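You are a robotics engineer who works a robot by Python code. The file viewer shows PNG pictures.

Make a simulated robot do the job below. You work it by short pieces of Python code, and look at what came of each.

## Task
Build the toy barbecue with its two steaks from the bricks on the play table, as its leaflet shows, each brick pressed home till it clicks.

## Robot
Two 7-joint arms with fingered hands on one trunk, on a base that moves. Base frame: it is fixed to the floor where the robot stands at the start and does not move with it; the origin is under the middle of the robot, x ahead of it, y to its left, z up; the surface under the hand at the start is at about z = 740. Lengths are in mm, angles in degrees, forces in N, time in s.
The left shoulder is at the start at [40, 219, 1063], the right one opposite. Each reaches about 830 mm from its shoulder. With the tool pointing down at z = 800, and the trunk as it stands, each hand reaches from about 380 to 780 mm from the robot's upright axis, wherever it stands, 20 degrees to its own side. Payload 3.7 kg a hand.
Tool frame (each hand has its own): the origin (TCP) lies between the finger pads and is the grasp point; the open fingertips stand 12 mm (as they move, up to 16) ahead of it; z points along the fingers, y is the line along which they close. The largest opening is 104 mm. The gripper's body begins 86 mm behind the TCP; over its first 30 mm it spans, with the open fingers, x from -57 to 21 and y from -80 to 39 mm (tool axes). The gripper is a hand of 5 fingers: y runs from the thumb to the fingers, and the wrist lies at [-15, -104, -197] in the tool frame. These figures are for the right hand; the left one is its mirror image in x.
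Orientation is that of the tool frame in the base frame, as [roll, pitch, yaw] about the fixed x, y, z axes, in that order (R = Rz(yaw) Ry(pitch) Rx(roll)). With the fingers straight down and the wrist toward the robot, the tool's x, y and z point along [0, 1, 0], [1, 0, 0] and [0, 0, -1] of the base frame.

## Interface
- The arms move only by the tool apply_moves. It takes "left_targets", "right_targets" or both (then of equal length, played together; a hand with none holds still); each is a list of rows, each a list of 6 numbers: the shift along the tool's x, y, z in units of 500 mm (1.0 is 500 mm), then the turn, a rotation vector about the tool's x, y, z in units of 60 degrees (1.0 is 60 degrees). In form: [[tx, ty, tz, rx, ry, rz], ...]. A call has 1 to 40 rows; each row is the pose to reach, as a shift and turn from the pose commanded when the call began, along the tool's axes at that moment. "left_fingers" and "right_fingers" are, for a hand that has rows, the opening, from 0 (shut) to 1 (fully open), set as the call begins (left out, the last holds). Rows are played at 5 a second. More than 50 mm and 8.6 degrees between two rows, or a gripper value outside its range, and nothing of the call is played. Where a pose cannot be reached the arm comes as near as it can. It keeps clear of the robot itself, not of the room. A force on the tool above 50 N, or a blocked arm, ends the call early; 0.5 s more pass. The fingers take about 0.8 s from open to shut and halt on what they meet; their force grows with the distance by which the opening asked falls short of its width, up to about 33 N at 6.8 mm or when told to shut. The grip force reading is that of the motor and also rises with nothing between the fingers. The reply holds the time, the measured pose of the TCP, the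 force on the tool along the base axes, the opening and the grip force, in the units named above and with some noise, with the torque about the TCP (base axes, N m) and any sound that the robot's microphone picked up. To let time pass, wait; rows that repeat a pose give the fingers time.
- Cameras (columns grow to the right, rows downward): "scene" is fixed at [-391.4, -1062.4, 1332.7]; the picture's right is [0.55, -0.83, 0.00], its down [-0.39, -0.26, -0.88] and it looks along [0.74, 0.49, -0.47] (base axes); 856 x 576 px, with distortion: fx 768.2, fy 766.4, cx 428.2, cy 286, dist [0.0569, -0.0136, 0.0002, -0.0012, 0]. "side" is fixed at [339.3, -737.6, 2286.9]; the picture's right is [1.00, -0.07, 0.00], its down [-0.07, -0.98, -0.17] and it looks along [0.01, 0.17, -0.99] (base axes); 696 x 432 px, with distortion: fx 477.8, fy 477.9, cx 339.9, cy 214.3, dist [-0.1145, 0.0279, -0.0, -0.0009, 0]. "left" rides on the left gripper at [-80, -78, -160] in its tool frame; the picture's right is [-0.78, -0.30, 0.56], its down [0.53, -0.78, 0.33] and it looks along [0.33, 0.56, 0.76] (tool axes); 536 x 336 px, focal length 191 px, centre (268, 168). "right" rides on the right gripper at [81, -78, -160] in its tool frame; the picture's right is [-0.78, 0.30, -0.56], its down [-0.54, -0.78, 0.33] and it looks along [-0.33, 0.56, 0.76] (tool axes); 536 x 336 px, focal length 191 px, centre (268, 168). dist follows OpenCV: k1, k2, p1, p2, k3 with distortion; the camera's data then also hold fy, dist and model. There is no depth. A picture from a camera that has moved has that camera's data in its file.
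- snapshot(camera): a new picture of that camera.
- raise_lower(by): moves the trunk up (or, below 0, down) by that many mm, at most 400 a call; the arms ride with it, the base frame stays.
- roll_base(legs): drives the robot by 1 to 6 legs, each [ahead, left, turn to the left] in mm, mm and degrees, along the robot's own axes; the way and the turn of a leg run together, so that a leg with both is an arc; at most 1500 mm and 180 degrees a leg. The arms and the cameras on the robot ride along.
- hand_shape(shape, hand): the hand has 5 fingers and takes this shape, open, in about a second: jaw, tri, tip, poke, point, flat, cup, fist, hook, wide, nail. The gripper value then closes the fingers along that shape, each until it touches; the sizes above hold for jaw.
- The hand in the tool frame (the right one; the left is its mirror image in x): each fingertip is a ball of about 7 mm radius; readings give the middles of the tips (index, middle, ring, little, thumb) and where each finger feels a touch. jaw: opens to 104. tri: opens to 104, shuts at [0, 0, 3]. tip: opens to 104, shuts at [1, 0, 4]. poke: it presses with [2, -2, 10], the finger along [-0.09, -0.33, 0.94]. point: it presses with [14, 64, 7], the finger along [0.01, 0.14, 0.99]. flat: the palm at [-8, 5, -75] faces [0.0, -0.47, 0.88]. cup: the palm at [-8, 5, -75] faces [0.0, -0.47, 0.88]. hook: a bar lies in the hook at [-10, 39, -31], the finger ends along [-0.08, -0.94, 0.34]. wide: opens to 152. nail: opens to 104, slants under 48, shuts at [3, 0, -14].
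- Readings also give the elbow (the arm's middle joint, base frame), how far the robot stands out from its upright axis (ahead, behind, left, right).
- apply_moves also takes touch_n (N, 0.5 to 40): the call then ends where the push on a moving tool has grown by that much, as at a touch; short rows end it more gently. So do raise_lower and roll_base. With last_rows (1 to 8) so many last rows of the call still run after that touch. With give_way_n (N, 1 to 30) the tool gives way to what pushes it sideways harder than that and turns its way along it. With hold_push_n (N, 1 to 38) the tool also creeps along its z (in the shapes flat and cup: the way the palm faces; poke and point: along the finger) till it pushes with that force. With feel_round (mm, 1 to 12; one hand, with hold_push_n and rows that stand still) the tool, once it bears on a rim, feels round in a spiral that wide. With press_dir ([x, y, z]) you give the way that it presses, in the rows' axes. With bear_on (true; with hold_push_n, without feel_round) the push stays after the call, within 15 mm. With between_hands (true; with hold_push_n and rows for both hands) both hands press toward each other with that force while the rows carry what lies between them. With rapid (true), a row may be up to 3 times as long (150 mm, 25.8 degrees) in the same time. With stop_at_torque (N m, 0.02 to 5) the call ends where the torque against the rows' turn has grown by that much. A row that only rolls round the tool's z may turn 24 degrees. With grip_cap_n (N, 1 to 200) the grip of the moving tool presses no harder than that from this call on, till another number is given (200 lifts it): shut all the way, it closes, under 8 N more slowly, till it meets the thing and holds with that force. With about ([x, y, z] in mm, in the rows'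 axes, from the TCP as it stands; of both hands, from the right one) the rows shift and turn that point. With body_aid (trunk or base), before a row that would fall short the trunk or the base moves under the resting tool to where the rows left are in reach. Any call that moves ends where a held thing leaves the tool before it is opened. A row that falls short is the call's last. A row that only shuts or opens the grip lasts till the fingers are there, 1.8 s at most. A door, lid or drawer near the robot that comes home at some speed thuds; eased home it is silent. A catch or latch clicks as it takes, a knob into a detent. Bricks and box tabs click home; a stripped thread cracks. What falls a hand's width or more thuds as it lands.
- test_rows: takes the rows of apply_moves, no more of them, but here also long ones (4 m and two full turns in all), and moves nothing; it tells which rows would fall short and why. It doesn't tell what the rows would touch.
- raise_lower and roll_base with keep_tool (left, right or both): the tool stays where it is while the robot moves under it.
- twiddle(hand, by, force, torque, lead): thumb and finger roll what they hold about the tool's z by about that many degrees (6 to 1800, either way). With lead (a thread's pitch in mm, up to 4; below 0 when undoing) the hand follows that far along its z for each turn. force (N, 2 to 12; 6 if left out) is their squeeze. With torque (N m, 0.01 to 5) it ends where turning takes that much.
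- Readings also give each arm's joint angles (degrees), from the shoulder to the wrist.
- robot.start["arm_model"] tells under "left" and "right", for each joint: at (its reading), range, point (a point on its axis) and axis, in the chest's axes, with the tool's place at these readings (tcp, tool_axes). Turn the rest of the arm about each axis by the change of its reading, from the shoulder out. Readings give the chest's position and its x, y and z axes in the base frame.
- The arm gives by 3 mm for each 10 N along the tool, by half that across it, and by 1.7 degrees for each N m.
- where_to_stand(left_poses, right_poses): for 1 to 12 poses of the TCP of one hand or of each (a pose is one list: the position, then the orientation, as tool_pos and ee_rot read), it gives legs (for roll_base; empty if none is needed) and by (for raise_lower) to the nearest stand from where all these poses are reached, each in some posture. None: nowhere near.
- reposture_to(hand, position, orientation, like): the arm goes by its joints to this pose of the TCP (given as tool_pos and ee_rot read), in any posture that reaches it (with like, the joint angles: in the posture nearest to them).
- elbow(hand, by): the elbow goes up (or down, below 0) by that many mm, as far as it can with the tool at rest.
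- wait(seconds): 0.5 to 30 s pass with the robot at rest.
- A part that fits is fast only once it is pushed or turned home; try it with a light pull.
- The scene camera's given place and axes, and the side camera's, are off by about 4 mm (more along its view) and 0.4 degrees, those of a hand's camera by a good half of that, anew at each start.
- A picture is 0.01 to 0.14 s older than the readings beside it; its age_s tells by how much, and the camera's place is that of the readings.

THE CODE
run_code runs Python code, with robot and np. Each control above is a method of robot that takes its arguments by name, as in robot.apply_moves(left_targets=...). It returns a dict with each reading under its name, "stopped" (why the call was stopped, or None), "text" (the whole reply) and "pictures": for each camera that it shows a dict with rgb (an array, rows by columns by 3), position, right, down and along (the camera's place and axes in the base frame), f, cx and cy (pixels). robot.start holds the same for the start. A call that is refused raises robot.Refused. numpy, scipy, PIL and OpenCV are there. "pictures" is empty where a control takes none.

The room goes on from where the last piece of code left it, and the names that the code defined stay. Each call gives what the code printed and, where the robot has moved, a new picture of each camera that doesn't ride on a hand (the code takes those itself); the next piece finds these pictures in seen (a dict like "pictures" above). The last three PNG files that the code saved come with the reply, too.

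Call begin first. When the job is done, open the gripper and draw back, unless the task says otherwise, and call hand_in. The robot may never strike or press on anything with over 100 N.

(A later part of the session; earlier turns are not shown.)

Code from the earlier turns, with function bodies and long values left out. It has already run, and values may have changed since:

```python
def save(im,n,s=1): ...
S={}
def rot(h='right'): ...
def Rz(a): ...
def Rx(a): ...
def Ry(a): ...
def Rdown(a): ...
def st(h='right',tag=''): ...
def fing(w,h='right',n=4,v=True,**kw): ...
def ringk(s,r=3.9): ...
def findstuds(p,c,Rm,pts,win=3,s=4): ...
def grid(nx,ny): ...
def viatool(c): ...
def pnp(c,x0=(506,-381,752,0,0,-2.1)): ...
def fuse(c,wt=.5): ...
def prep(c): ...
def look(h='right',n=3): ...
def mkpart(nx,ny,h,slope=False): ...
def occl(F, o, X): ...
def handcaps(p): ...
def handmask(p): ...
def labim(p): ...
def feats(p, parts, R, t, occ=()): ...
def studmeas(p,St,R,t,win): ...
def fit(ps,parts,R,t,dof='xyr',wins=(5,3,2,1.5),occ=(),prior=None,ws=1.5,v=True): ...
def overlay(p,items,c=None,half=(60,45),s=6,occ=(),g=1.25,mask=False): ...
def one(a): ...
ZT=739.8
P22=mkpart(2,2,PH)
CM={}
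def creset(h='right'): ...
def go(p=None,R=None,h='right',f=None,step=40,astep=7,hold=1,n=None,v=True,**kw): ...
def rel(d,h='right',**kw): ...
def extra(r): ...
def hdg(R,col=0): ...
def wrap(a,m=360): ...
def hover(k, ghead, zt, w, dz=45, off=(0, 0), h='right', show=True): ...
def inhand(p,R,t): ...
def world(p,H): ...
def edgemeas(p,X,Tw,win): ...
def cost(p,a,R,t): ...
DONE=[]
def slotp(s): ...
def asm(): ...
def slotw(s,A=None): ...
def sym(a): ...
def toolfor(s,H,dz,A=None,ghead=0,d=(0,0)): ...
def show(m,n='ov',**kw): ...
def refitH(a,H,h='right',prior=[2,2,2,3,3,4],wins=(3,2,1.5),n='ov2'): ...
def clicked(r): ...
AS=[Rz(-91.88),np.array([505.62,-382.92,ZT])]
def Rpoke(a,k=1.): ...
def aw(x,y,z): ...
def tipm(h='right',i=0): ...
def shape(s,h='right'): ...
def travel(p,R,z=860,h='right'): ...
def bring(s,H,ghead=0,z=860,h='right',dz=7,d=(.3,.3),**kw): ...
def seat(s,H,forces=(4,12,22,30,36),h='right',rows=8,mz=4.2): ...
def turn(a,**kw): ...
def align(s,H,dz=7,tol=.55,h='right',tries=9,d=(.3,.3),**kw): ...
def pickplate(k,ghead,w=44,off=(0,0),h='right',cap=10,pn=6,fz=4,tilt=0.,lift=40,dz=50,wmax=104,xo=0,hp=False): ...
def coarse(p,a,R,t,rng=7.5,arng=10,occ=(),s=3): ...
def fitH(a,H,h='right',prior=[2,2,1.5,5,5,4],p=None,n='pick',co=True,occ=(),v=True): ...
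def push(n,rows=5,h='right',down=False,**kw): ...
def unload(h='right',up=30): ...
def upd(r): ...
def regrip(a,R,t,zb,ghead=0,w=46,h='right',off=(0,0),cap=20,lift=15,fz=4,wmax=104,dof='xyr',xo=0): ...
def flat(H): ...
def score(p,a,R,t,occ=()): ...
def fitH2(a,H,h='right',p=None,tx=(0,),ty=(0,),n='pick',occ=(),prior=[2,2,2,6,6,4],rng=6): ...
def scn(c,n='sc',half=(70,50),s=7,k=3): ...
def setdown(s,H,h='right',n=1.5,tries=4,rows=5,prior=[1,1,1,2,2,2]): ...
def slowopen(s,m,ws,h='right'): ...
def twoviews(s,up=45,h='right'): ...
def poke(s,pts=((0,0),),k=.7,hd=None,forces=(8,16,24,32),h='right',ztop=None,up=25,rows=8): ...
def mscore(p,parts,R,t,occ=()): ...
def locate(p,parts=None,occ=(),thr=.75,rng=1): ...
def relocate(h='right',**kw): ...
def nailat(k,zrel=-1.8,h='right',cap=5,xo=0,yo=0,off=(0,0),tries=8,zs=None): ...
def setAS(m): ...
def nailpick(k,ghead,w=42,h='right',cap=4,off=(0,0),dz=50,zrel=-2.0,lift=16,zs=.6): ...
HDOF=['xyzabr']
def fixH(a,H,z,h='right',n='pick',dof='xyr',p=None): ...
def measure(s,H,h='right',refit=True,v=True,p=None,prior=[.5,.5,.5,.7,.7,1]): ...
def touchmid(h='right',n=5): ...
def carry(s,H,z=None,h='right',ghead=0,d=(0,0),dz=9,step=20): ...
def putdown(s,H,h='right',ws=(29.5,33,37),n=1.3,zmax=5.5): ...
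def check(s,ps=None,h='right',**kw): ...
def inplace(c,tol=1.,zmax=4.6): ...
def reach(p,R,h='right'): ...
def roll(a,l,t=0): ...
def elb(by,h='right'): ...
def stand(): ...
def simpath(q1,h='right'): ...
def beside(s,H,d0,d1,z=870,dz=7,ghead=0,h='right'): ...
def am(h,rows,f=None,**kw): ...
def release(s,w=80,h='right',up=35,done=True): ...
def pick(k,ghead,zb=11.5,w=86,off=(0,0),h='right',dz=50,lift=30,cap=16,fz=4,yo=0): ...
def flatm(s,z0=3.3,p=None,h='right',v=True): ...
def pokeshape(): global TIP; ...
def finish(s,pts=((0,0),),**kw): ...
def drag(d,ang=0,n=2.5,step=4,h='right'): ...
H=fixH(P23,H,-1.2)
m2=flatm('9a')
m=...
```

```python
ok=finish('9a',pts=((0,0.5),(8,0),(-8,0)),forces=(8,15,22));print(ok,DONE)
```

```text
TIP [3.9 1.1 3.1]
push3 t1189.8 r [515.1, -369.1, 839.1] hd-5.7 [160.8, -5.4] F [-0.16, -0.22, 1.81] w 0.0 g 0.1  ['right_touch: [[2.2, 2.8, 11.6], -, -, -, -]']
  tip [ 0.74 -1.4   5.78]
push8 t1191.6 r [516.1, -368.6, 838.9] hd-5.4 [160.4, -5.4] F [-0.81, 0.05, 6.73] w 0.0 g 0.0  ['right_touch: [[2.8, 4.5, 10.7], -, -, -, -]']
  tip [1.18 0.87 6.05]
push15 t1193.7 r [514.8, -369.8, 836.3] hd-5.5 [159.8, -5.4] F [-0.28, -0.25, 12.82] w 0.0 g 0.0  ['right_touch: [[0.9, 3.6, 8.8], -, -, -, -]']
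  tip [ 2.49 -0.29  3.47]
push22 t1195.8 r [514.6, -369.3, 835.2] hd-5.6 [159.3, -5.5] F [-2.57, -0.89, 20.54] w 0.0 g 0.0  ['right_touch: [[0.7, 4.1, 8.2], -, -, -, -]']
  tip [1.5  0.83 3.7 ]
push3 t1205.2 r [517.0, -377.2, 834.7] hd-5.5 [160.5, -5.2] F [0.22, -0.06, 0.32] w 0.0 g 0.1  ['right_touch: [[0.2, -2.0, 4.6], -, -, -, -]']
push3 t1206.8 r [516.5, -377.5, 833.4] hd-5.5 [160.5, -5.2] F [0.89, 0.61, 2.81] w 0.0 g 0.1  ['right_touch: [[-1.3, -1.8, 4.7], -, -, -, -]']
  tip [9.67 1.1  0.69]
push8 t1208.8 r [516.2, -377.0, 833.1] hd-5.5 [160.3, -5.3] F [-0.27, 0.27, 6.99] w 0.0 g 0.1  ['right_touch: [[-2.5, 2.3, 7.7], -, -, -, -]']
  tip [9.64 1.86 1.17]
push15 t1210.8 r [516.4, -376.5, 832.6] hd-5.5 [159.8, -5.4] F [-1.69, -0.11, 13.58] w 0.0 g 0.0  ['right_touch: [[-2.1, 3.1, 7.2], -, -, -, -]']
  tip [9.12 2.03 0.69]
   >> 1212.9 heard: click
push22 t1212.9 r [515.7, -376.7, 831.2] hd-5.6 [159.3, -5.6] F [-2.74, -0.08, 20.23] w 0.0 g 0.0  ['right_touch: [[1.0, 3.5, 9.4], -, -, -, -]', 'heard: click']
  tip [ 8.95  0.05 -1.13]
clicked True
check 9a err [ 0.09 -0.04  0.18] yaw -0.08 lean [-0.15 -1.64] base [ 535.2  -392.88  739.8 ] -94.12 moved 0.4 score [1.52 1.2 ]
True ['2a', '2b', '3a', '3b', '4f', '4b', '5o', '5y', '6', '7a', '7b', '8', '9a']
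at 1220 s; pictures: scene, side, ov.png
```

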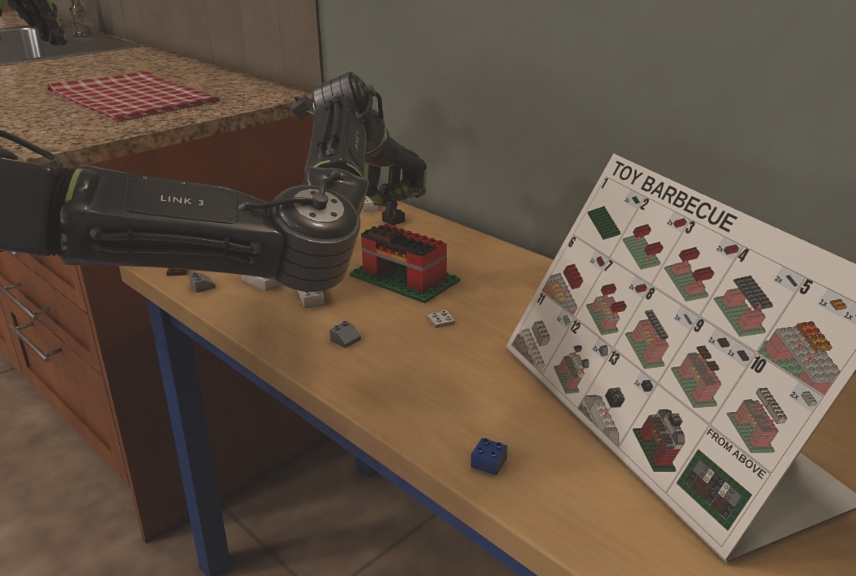

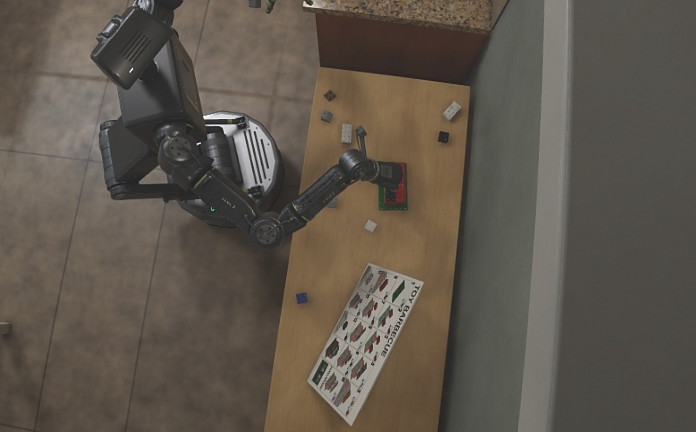

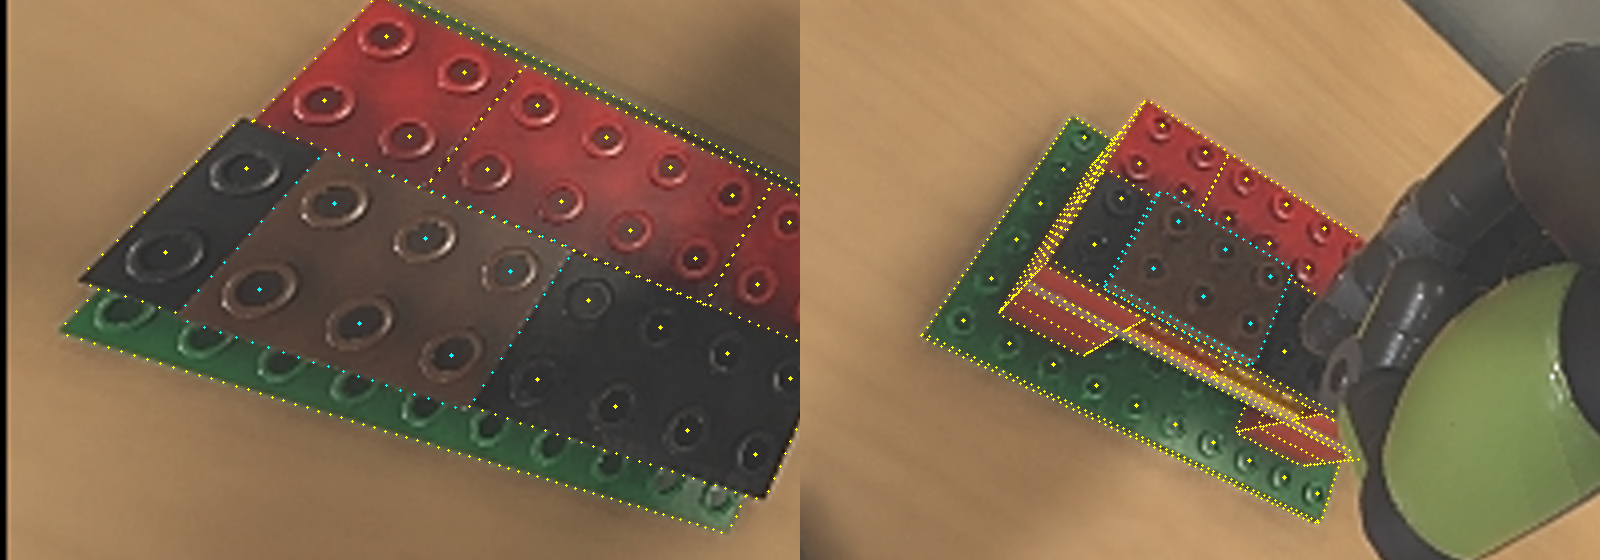

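```python
go([AS[1][0]-5,AS[1][1],880],Rdown(0),v=False)
shape('jaw');shape('tri');fing(100);print(S['right_fingertips'])
p=relocate()
x0,y0=AS[1][:2]
go([x0-3,y0,850],Rdown(0),v=False)
r=go([x0-3,y0,ZT+66],Rdown(0),step=8,touch_n=2)
assert not r['stopped']
r=go([x0-3-15-36,y0+4,ZT+66],Rdown(0),step=4,touch_n=5)
rel((8,0,0),step=4,v=False,hold=0);rel((0,0,60),step=12,v=False,hold=2)
AS[1]=np.array([x0-36,y0+2,ZT]);AS[0]=Rz(-91)
p=relocate(thr=1.0);save(overlay(p,[(asm(),*AS)],half=(100,70),s=5),'ov')
```

```text
t1223.2 r [532.3, -392.3, 881.7] hd0.0 [179.8, 0.1] F [-0.04, 0.01, -0.1] w 97.4 g 0.1  
[[8.8, 53.8, 3.6], [-8.9, 57.7, 4.8], [-25.5, -7.3, -54.9], [-35.9, -8.2, -61.5], [0.1, -56.7, 2.3]]
model [ 535.01 -392.89  740.95] -94.17 score 1.21
 t1226.0 r [532.8, -392.7, 806.6] hd0.0 [179.9, 0.1] F [-0.5, 0.6, 0.4] w 97.4 g 0.1  
 t1229.2 r [480.7, -389.7, 806.4] hd0.0 [179.9, 0.1] F [0.7, 0.1, 0.3] w 96.6 g 0.0  ['right_touch: [[8.3, 49.6, -4.2], -, -, -, -]']
model [ 498.75 -393.45  740.47] -87.78 score 1.20
at 1231 s; pictures: scene, side, ov.png
```

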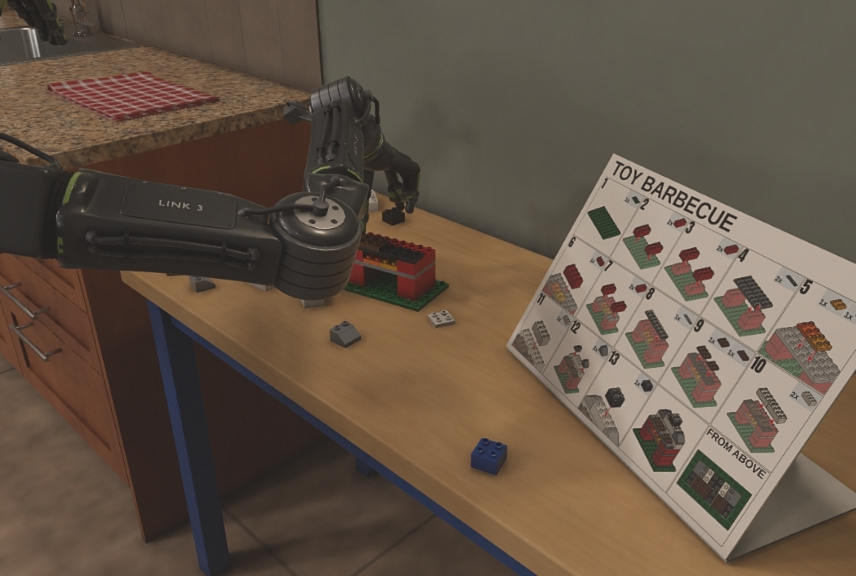

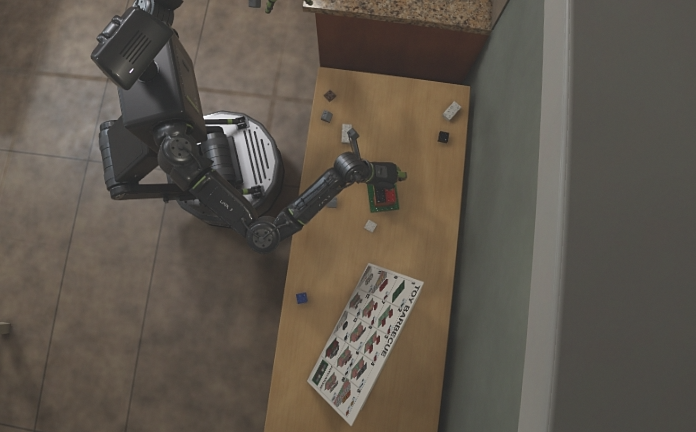

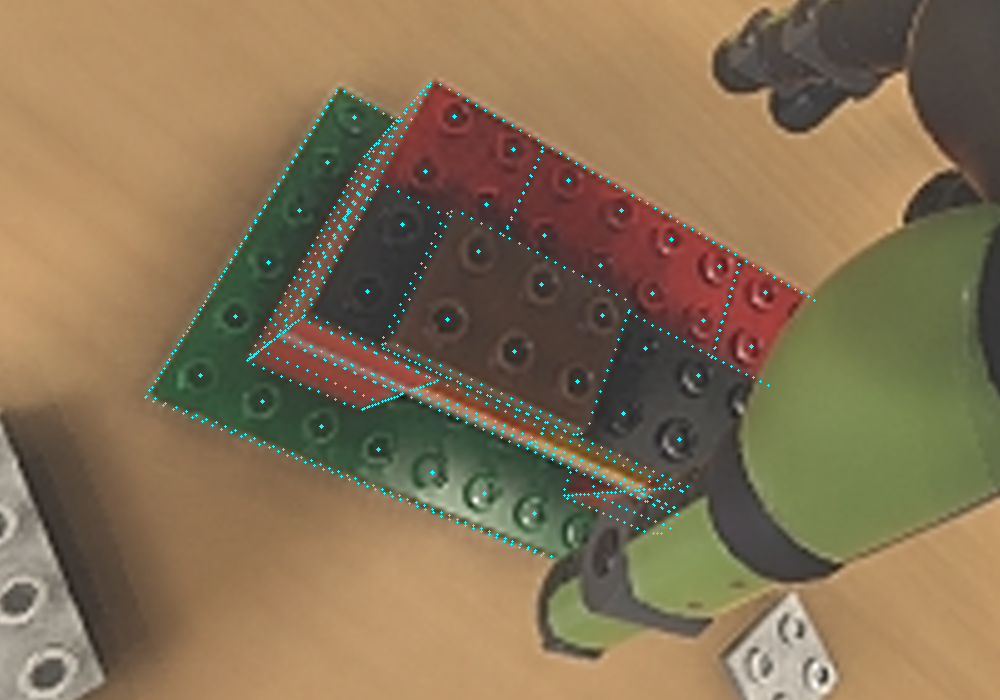

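```python
reach([349,-56,738],Rdown(38.7))
go([CM['right']['p'][0],CM['right']['p'][1],870],None,v=False,hold=0)
go([380,-180,860],Rdown(25),v=False)
shape('jaw');shape('nail');fing(42)
go([349,-66,810],Rdown(38.7),hold=2);print(S['right_joint angles'],S['right_elbow'])
save(look()['rgb'],'now',2)
```

```text
every row is in reach
right fingertips at the last pose, as now bent (base frame): [[387.0, -15.0, 733.0], [399.0, -27.0, 733.0], [359.0, -80.0, 792.0], [365.0, -89.0, 799.0], [304.0, -92.0, 735.0]]
 t1237.8 r [377.8, -180.2, 857.5] hd25.0 [-179.9, 0.3] F [0.07, 0.0, -0.03] w 42.5 g 0.1  
 t1239.7 r [347.0, -66.1, 808.6] hd38.4 [180.0, 0.1] F [0.19, 0.33, -0.02] w 42.5 g 0.1  
[60.5, 27.6, -65.4, 105.5, 42.9, -76.9, 40.2] [203.5, -420.0, 938.0]
at 1240 s; pictures: scene, side, now.png
```

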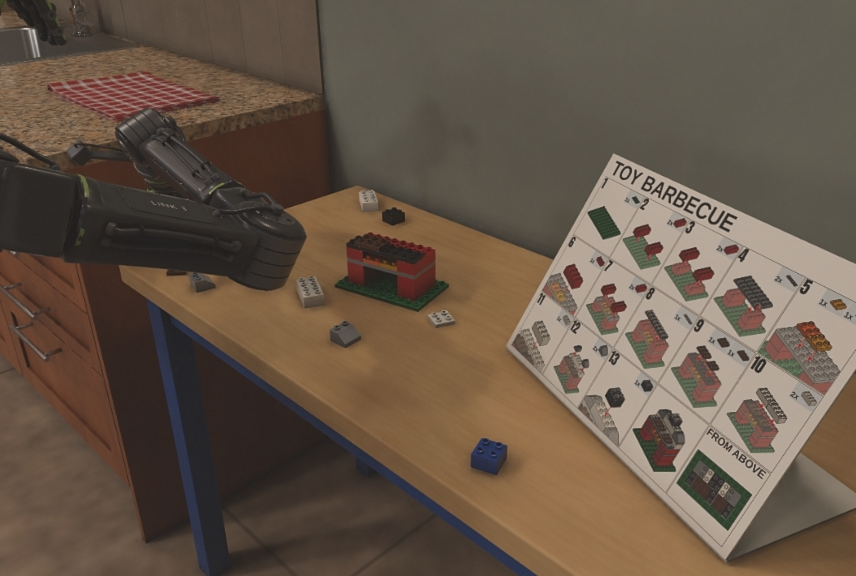

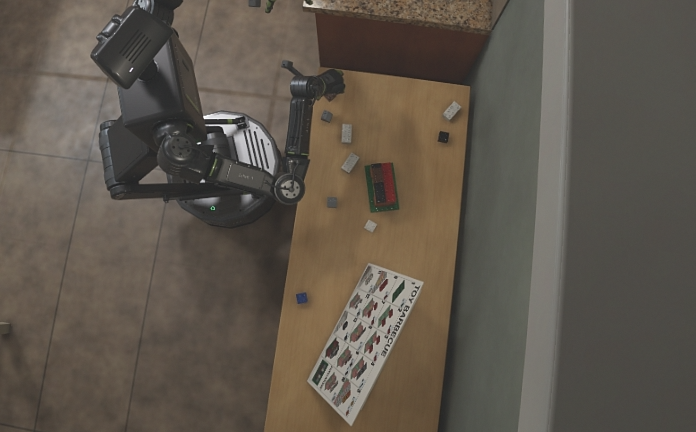

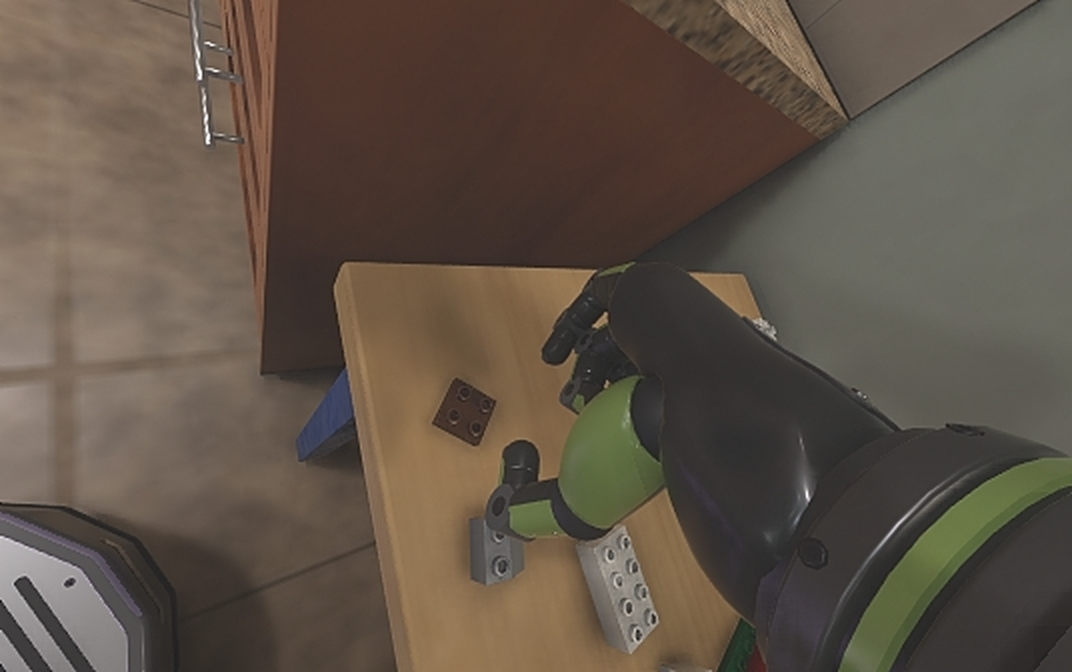

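```python
H=nailpick('Q',38.7,w=42,cap=4,zrel=-1.9)
tm=touchmid(n=3);print(tm,tm.mean(0))
H=fixH(P22,H,-1.3)
```

```text
fit [348.68 -57.29 739.8 ] ang [ 0.    0.   38.56] n 137 studs 7 med 0.40 p80 1.53
in hand [-0.35 -0.38 -0.5 ] tcp z 737.6
in hand [-1.3   0.04 -1.25] tcp z 736.7
in hand [-0.4   0.74 -0.71] tcp z 737.3
in hand [-0.4   0.77 -0.72] tcp z 737.3
in hand [-0.04 -0.28 -2.28] tcp z 735.6
 t1248.6 r [351.1, -57.5, 736.5] hd39.0 [180.0, 0.0] F [0.04, -0.08, 0.87] w 26.4 g 4.4  ['right_touch: [[1.5, 10.6, -9.0], -, -, -, [-1.0, -20.3, -8.2]]']
H [ 0.11 -3.86 -1.81] lean [ 2.58 -1.02] yaw 88.4 score 1.30
 t1251.2 r [350.8, -56.4, 752.5] hd39.0 [180.0, 0.1] F [-0.1, 0.2, 0.2] w 25.9 g 4.4  ['right_touch: [[-1.2, 10.7, -7.6], -, -, -, [-2.5, -20.2, -8.2]]']
H [-0.05 -3.89 -1.15] lean [ 6.49 -0.15] yaw 88.6 score 1.13
 t1253.2 r [350.6, -56.3, 752.4] hd39.0 [180.0, 0.1] F [-0.03, 0.07, -0.01] w 25.5 g 4.2  ['right_touch: [[-1.1, 11.4, -7.7], -, -, -, [-2.0, -21.2, -6.5]]']
H [-0.66 -4.28 -1.01] lean [ 8.   -1.66] yaw 88.6 score 1.31
[[ -1.93  10.73  -8.27]
 [ -1.7  -21.23  -6.9 ]] [-1.82 -5.25 -7.58]
H [ 0.22 -4.57 -1.3 ] lean [ 0. -0.] yaw 87.1 score 0.67
at 1255 s; pictures: scene, side, pick.png
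```

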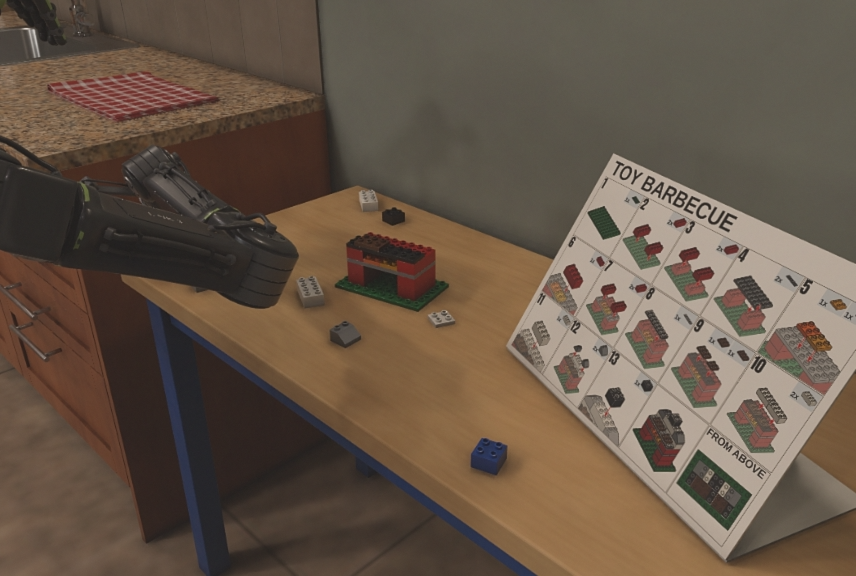

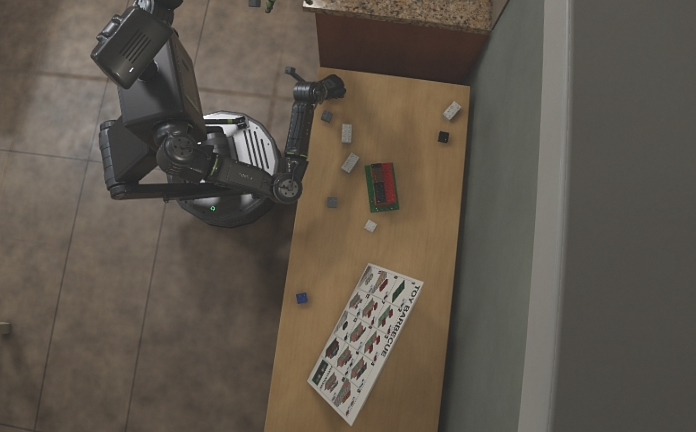

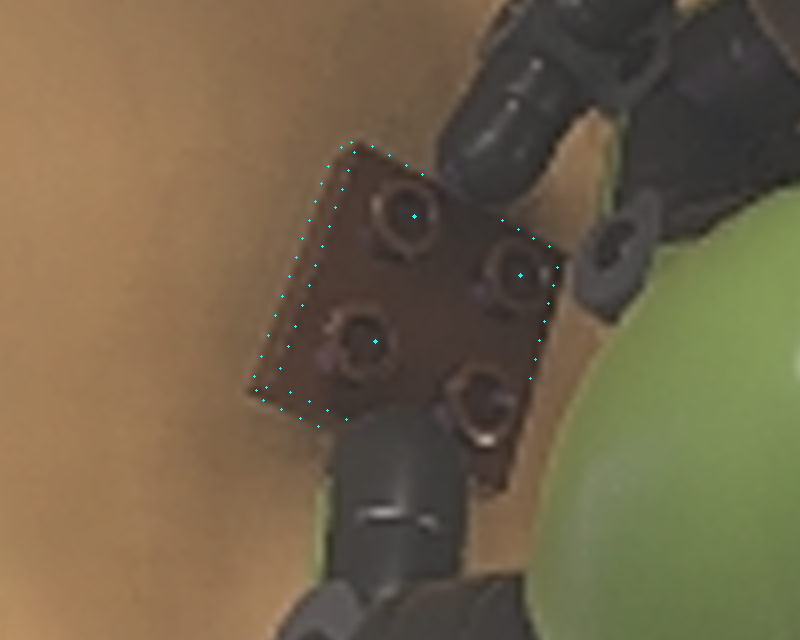

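```python
Hl=fitH2(P22,(Ry(-8)@H[0],H[1]),ty=(-4,0,4,16),n=None,rng=2);
Hf=(H[0],np.array([0.2,-4.7,-1.3]))
m=carry('9b',Hf,dz=9,d=(.2,.2),z=850)
st();print(S['right_joint angles'],S['right_elbow'])
```

```text
H [-0.63 -4.32 -1.06] lean [ 8.   -1.57] yaw 88.7 score 1.33
9b err [-1.31 -1.66 29.56] yaw -1.75 lean [ 0.3  -0.14] base [ 499.06 -393.8   739.03] -87.75 sc 1.37 0.34
9b err [ 0.83 -1.26 10.36] yaw -0.60 lean [0.13 0.31] base [ 498.71 -394.05  740.  ] -87.81 sc 1.36 0.28
9b err [0.31 0.16 9.97] yaw 0.17 lean [0.18 0.43] base [ 499.52 -393.35  739.47] -87.72 sc 1.39 0.28
 t1265.0 r [490.6, -426.5, 825.2] hd-0.2 [-179.5, -0.1] F [0.08, 0.22, 0.08] w 25.5 g 3.4  ['right_touch: [[-2.5, 11.2, -8.6], -, -, -, [-3.8, -21.5, -7.3]]']
[57.0, 59.7, -50.9, 86.5, 54.1, -66.8, 33.1] [123.3, -570.9, 988.3]
at 1265 s; pictures: scene, side, ov.png
```

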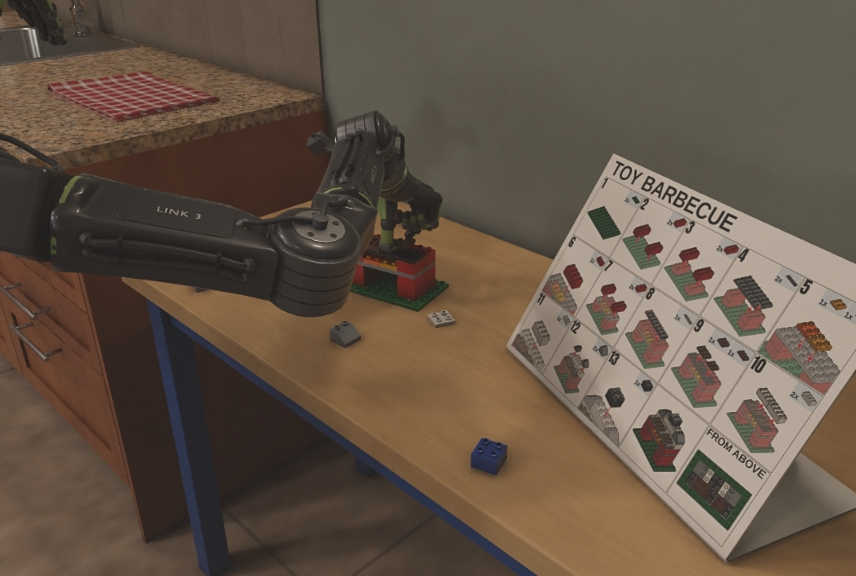

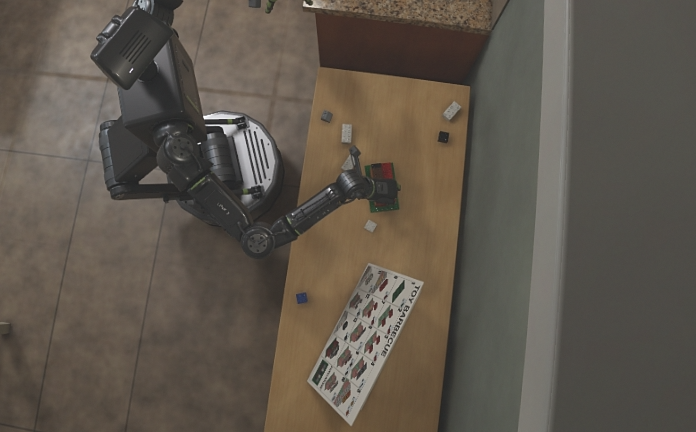

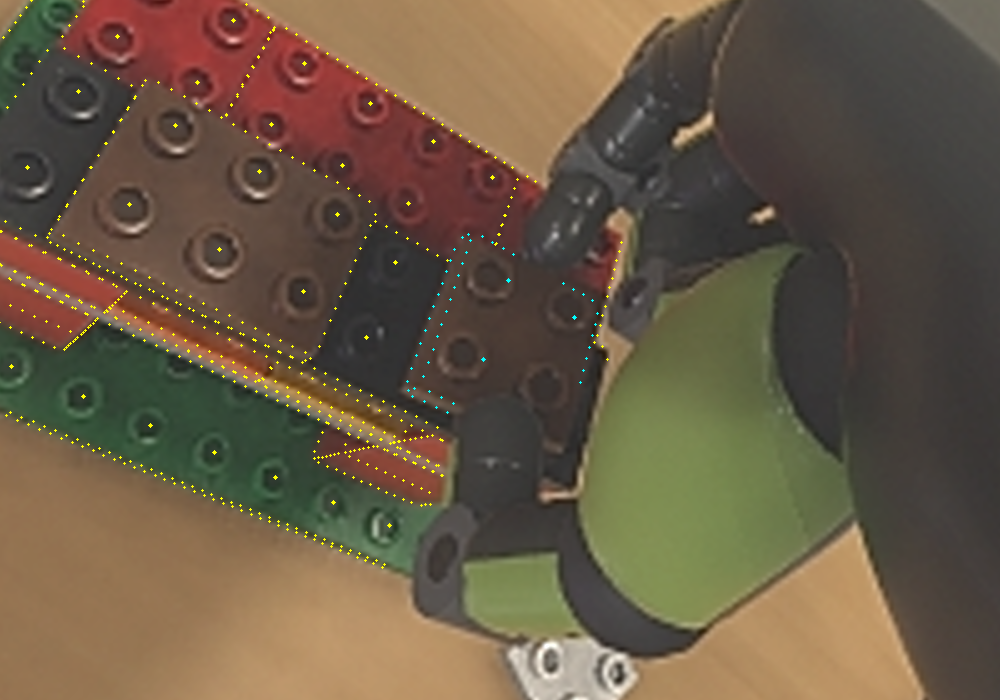

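```python
def leanfit(a,Hf,piv,angs=(0,8,14,20,26,32),p=None,h='right',dof='xyzabr'):
    p=p or look(h);A=locate(p,occ=[(a,*world(p,Hf))],thr=.6);oc=[(b,A[0]@R_,A[0]@t_+A[1]) for b,R_,t_ in asm()];best=None
    for g in angs:
        Hg=(Ry(-g)@Hf[0],piv+Ry(-g)@(Hf[1]-piv))
        R,t=fit(p,one(a),*world(p,Hg),dof,wins=(2,1.5,1.2),prior=[1,.7,.5,3,3,2],occ=oc,v=False,ws=2.5);s=score(p,a,R,t,oc);Hh=inhand(p,R,t)
        print(g,Hh[1],np.degrees(np.arcsin(Hh[0][:2,2])),'%.1f %.2f'%(hdg(Hh[0]),s))
        if best is None or s>best[0]: best=(s,Hh,R,t)
    save(overlay(p,[(one(a),best[2],best[3])],half=(50,40),s=9),'pick');return best[1],A,p
Hl,A,p=leanfit(P22,Hf,np.array([-2,-5,-7.5]))
```

```text
0 [-1.27 -4.4  -0.78] [21.41 -3.17] 88.0 1.43
8 [-1.24 -4.45 -0.82] [21.19 -3.09] 87.9 1.43
14 [-1.33 -4.34 -0.66] [21.46 -3.21] 87.9 1.42
20 [-1.37 -4.29 -0.56] [21.47 -3.24] 88.0 1.51
26 [-1.36 -4.31 -0.63] [21.63 -3.3 ] 87.9 1.50
32 [-1.23 -4.39 -0.69] [21.06 -3.28] 88.0 1.53
at 1265 s; pictures: pick.png
```

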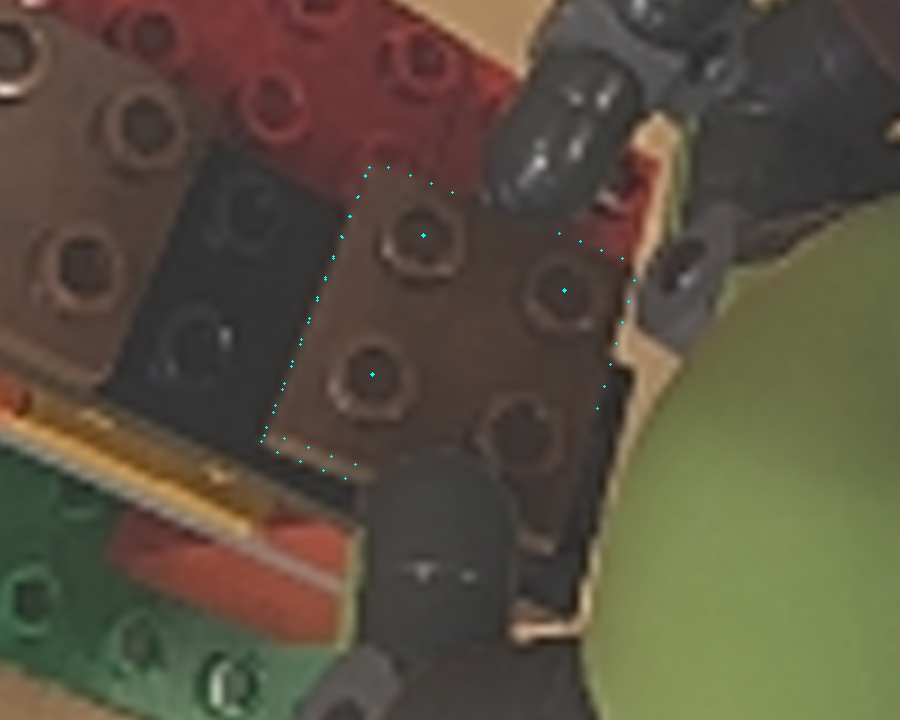

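```python
AS[0]=A[0];AS[1]=np.r_[A[1][:2],ZT]
Hl=(Rx(-2)@Hl[0],Hl[1]) if abs(np.degrees(np.arcsin((Rx(-2)@Hl[0])[1,2])))<2 else (Rx(2)@Hl[0],Hl[1])
print(np.degrees(np.arcsin(Hl[0][:2,2])))
rel((0,0,5),v=False,hold=0)
q,Rq=toolfor('9b',Hl,10,d=(.2,.2));go(q,Rq,astep=5,hold=2)
HDOF[0]='xyzabr'
m=measure('9b',Hl,prior=[.7,.5,.4,4,4,2]);show(m,half=(60,45),s=9)
Hl2=inhand(m['p'],m['Rh'],m['th']);print(Hl2[1],np.degrees(np.arcsin(Hl2[0][:2,2])))
```

```text
[21.06 -1.41]
 t1267.4 r [489.0, -424.4, 825.4] hd0.5 [-178.5, -21.3] F [0.09, 0.03, 0.21] w 25.5 g 4.3  ['right_touch: [[-1.6, 10.6, -8.0], -, -, -, [-3.0, -20.9, -7.0]]']
9b err [-1.03  1.88  9.  ] yaw 0.44 lean [-0.38 -1.36] base [ 497.73 -394.04  739.76] -88.20 sc 1.42 1.27
[-1.24 -4.3  -0.61] [21.62 -2.75]
at 1267 s; pictures: scene, side, ov.png
```

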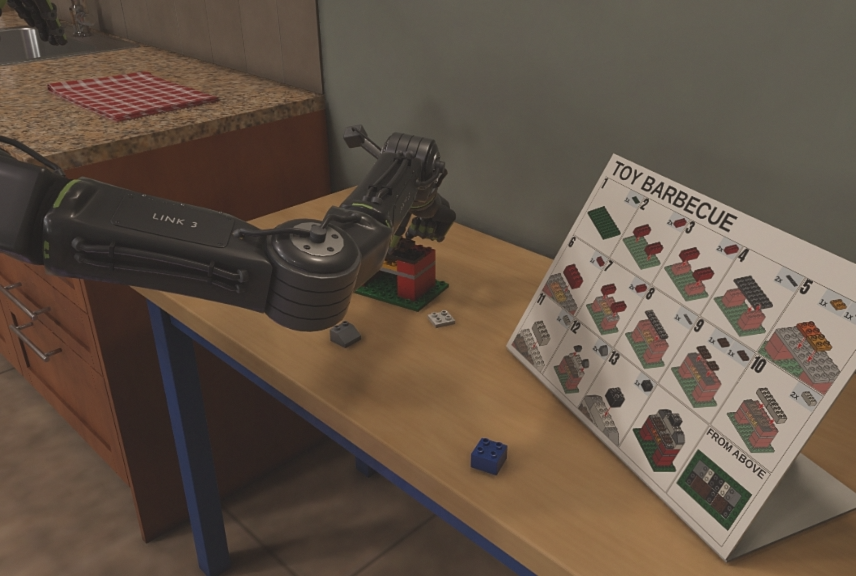

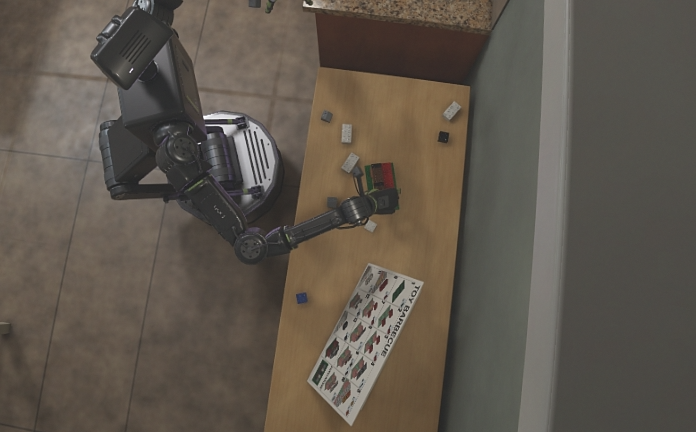

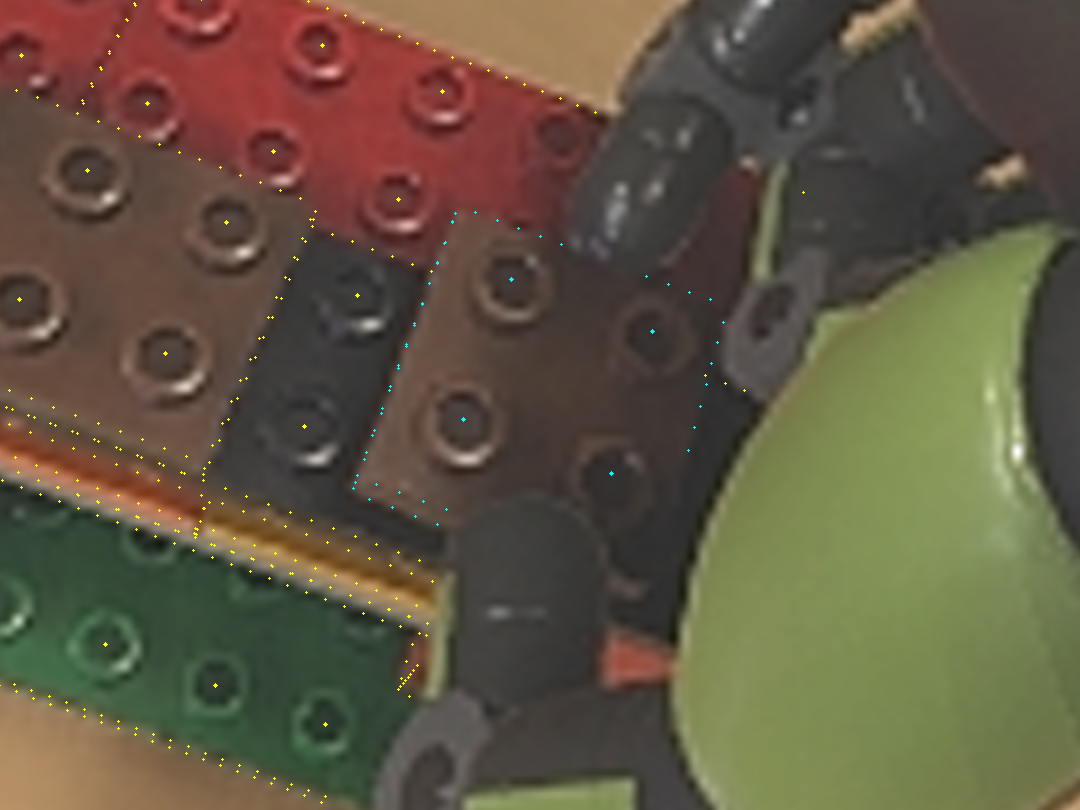

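```python
H=Hl2
m=align('9b',H,dz=7.5,d=(.1,.2),prior=[.7,.5,.4,3,3,2])
m=setdown('9b',H,n=1.3,tries=6,prior=[1,1,.6,3,3,2]);setAS(m);show(m,half=(60,45),s=9)
```

```text
9b err [-1.03  1.92  8.9 ] yaw 0.52 lean [-0.3  -1.25] base [ 497.73 -394.04  739.77] -88.19 sc 1.42 1.26
9b err [-0.9   0.66  8.04] yaw 0.17 lean [-0.67 -1.85] base [ 499.44 -393.79  740.3 ] -88.16 sc 1.43 1.20
9b err [-0.84  0.63  8.08] yaw 0.54 lean [-0.7  -1.73] base [ 499.42 -393.83  740.3 ] -88.17 sc 1.44 1.25
9b err [0.51 0.91 8.48] yaw -0.25 lean [-0.59 -7.67] base [ 498.36 -394.09  739.77] -88.08 sc 1.45 1.06
9b err [-0.05 -0.22  8.15] yaw -0.12 lean [-0.73 -1.61] base [ 498.6  -393.37  739.76] -87.96 sc 1.45 1.23
push1.3 t1271.4 r [488.4, -425.1, 821.9] hd0.1 [-178.4, -21.4] F [-0.02, 0.13, -0.14] w 25.5 g 4.2  ['right_touch: [[-2.1, 11.5, -7.4], -, -, -, [-3.0, -21.4, -6.8]]']
9b err [ 0.42 -0.63  5.09] yaw -0.04 lean [-0.1  -2.56] base [ 498.5  -393.87  740.11] -88.05 sc 1.45 1.00
push1.3 t1272.9 r [487.0, -425.9, 818.9] hd0.1 [-178.4, -21.4] F [0.07, -0.13, 0.08] w 25.5 g 3.6  ['right_touch: [[-2.3, 10.6, -7.7], -, -, -, [-2.9, -21.2, -6.8]]']
9b err [-0.03 -2.29  3.59] yaw -0.41 lean [0.18 0.26] base [ 498.27 -394.11  739.29] -87.95 sc 1.42 0.67
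push1.3 t1274.0 r [487.3, -426.0, 818.8] hd0.1 [-178.4, -21.4] F [-0.63, -0.23, 0.71] w 25.5 g 4.3  ['right_touch: [[-2.0, 11.1, -8.2], -, -, -, [-2.7, -21.2, -6.4]]']
9b err [ 0.15 -1.35  4.39] yaw -0.26 lean [-1.39 -1.89] base [ 498.21 -394.18  739.27] -87.97 sc 1.43 1.06
at 1274 s; pictures: scene, side, ov.png
```

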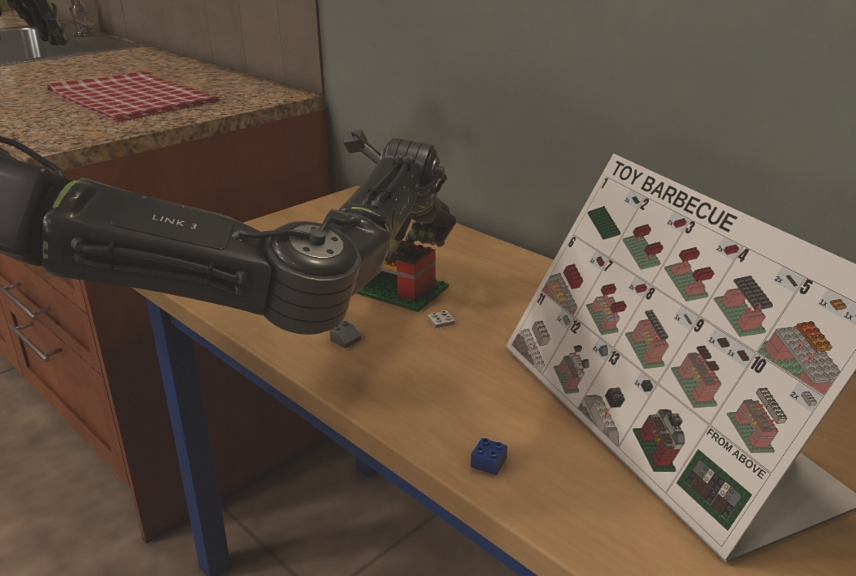

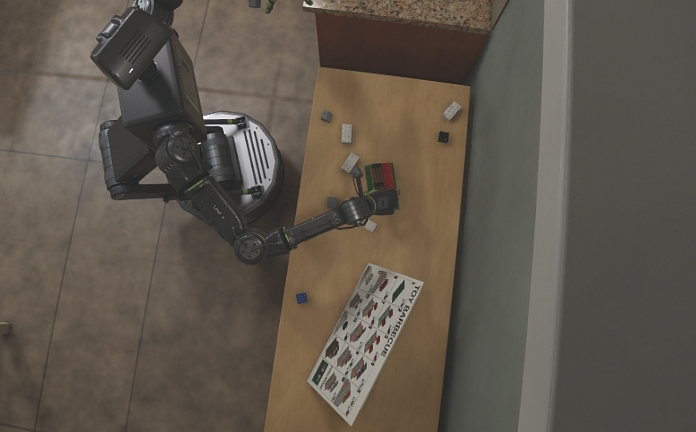

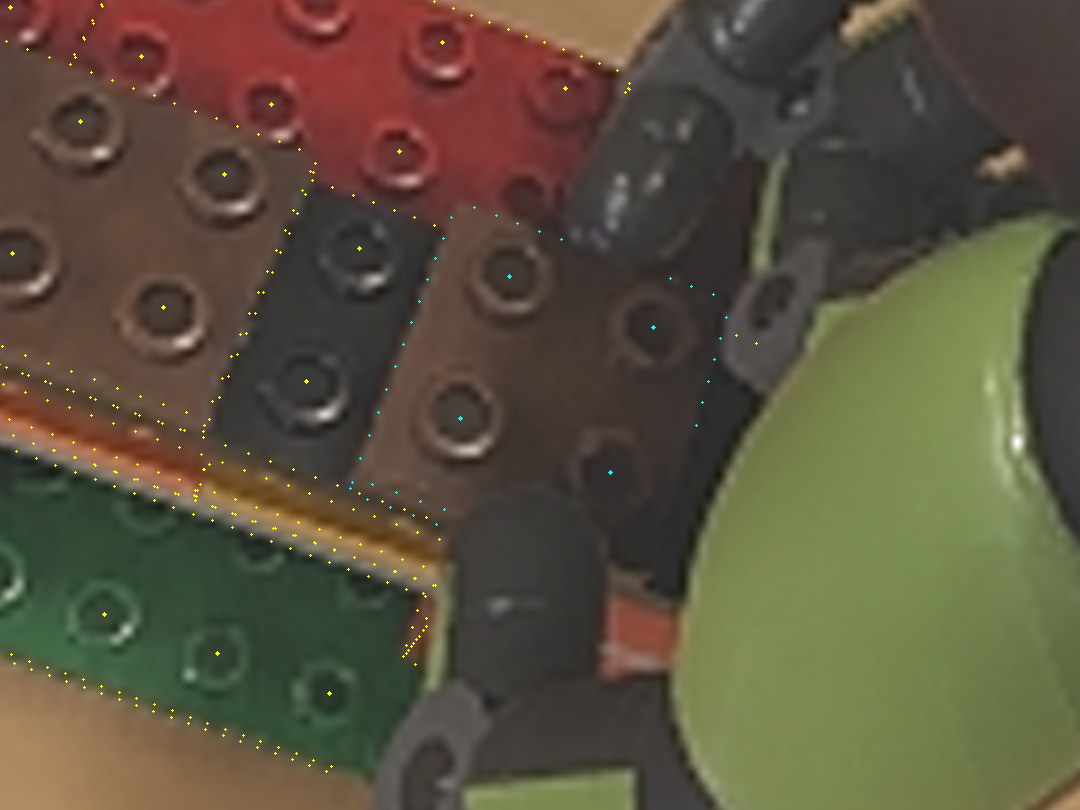

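```python
creset('right');d=rot('right').T@(AS[0]@[0,1.0,0])/500
r=am('right',[list(d*k)+[0,0,0] for k in (.5,1,1,1,1)],hold_push_n=1.3,press_dir=[float(x) for x in rot('right').T@[0,0,-1]]);st()
m=measure('9b',H,prior=[1,1,1.5,3,3,2]);m2=flatm('9b');setAS(m);show(m,half=(60,45),s=9)
```

```text
t1275.2 r [488.2, -425.0, 817.3] hd0.1 [-178.4, -21.4] F [-0.38, -0.57, 0.34] w 26.4 g 4.1  ['right_touch: [[-0.9, 10.8, -6.1], -, -, -, [-2.9, -19.7, -7.9]]']
9b err [0.32 0.76 2.02] yaw -0.31 lean [-0.51  1.14] base [ 498.22 -393.29  739.41] -87.97 sc 1.47 1.46
9b flat err [0.28 0.53 3.3 ] yaw -0.28 base [ 498.18 -393.31  739.46] sc 1.46 1.29
at 1275 s; pictures: scene, side, ov.png
```

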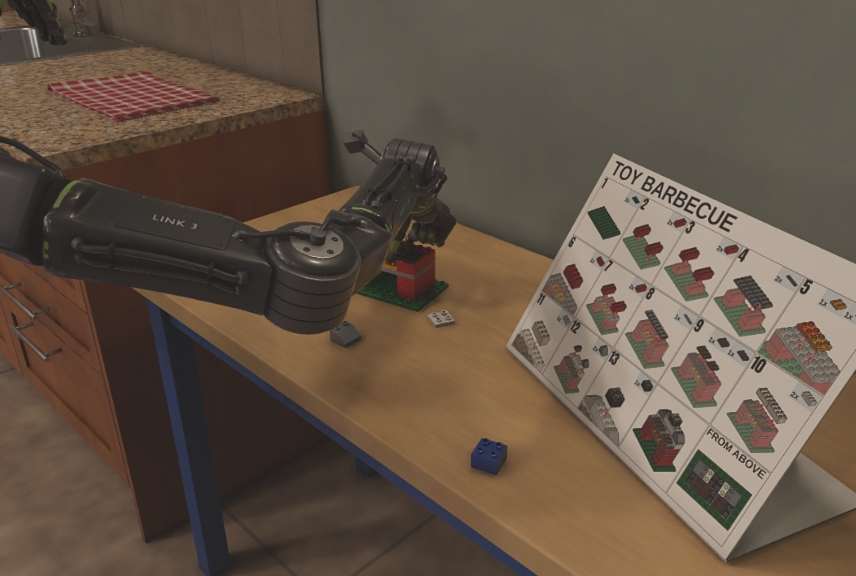

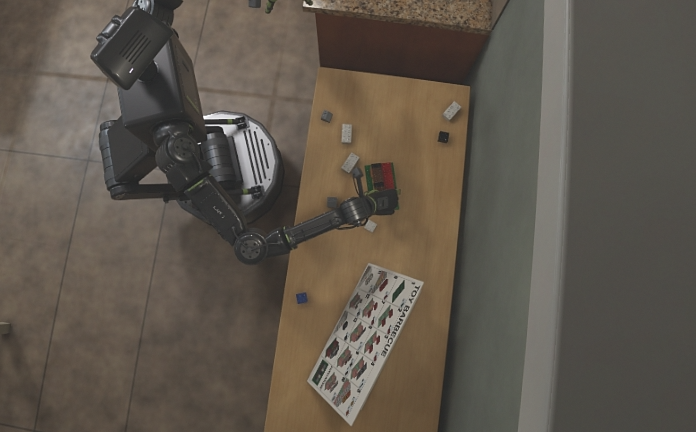

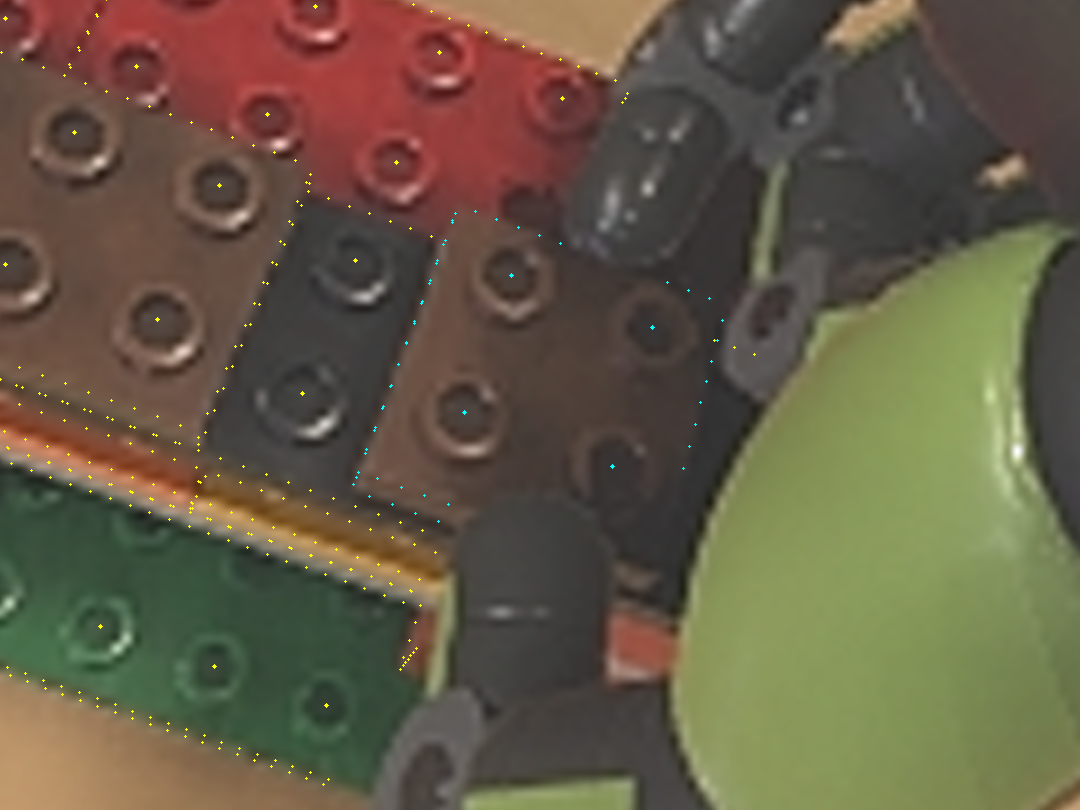

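```python
for w in (29.6,33,37):
    fing(w,n=2);m=flatm('9b');setAS(m)
creset('right');rel((0,0,7),step=1.5,hold=0,v=False);rel((0,0,22),step=6,v=False)
c=check('9b',twoviews('9b'),z0=3.5)
```

```text
t1276.1 r [488.5, -424.8, 817.1] hd0.1 [-178.4, -21.4] F [-0.12, -0.02, 0.14] w 30.5 g 0.0  ['right_touch: [-, -, -, -, [-1.4, -17.5, -7.2]]']
9b flat err [ 0.42 -0.74  3.3 ] yaw 0.47 base [ 500.54 -392.83  739.51] sc 1.45 0.49
 t1277.2 r [488.7, -424.8, 817.1] hd0.1 [-178.4, -21.4] F [-0.18, -0.28, -0.3] w 33.0 g 0.0  
9b flat err [0.38 0.73 3.3 ] yaw -0.11 base [ 501.28 -392.72  739.5 ] sc 1.42 1.11
 t1277.7 r [488.6, -424.8, 817.1] hd0.1 [-178.4, -21.4] F [0.21, -0.01, 0.09] w 36.9 g 0.1  
9b flat err [0.37 0.87 3.3 ] yaw 0.21 base [ 501.22 -392.74  739.57] sc 1.45 1.03
check 9b err [0.29 0.06 3.39] yaw -0.11 lean [-1.28  1.15] base [ 502.06 -392.77  739.8 ] -86.65 moved 0.3 score [1.55 1.28]
at 1284 s; pictures: scene, side, ov.png
```

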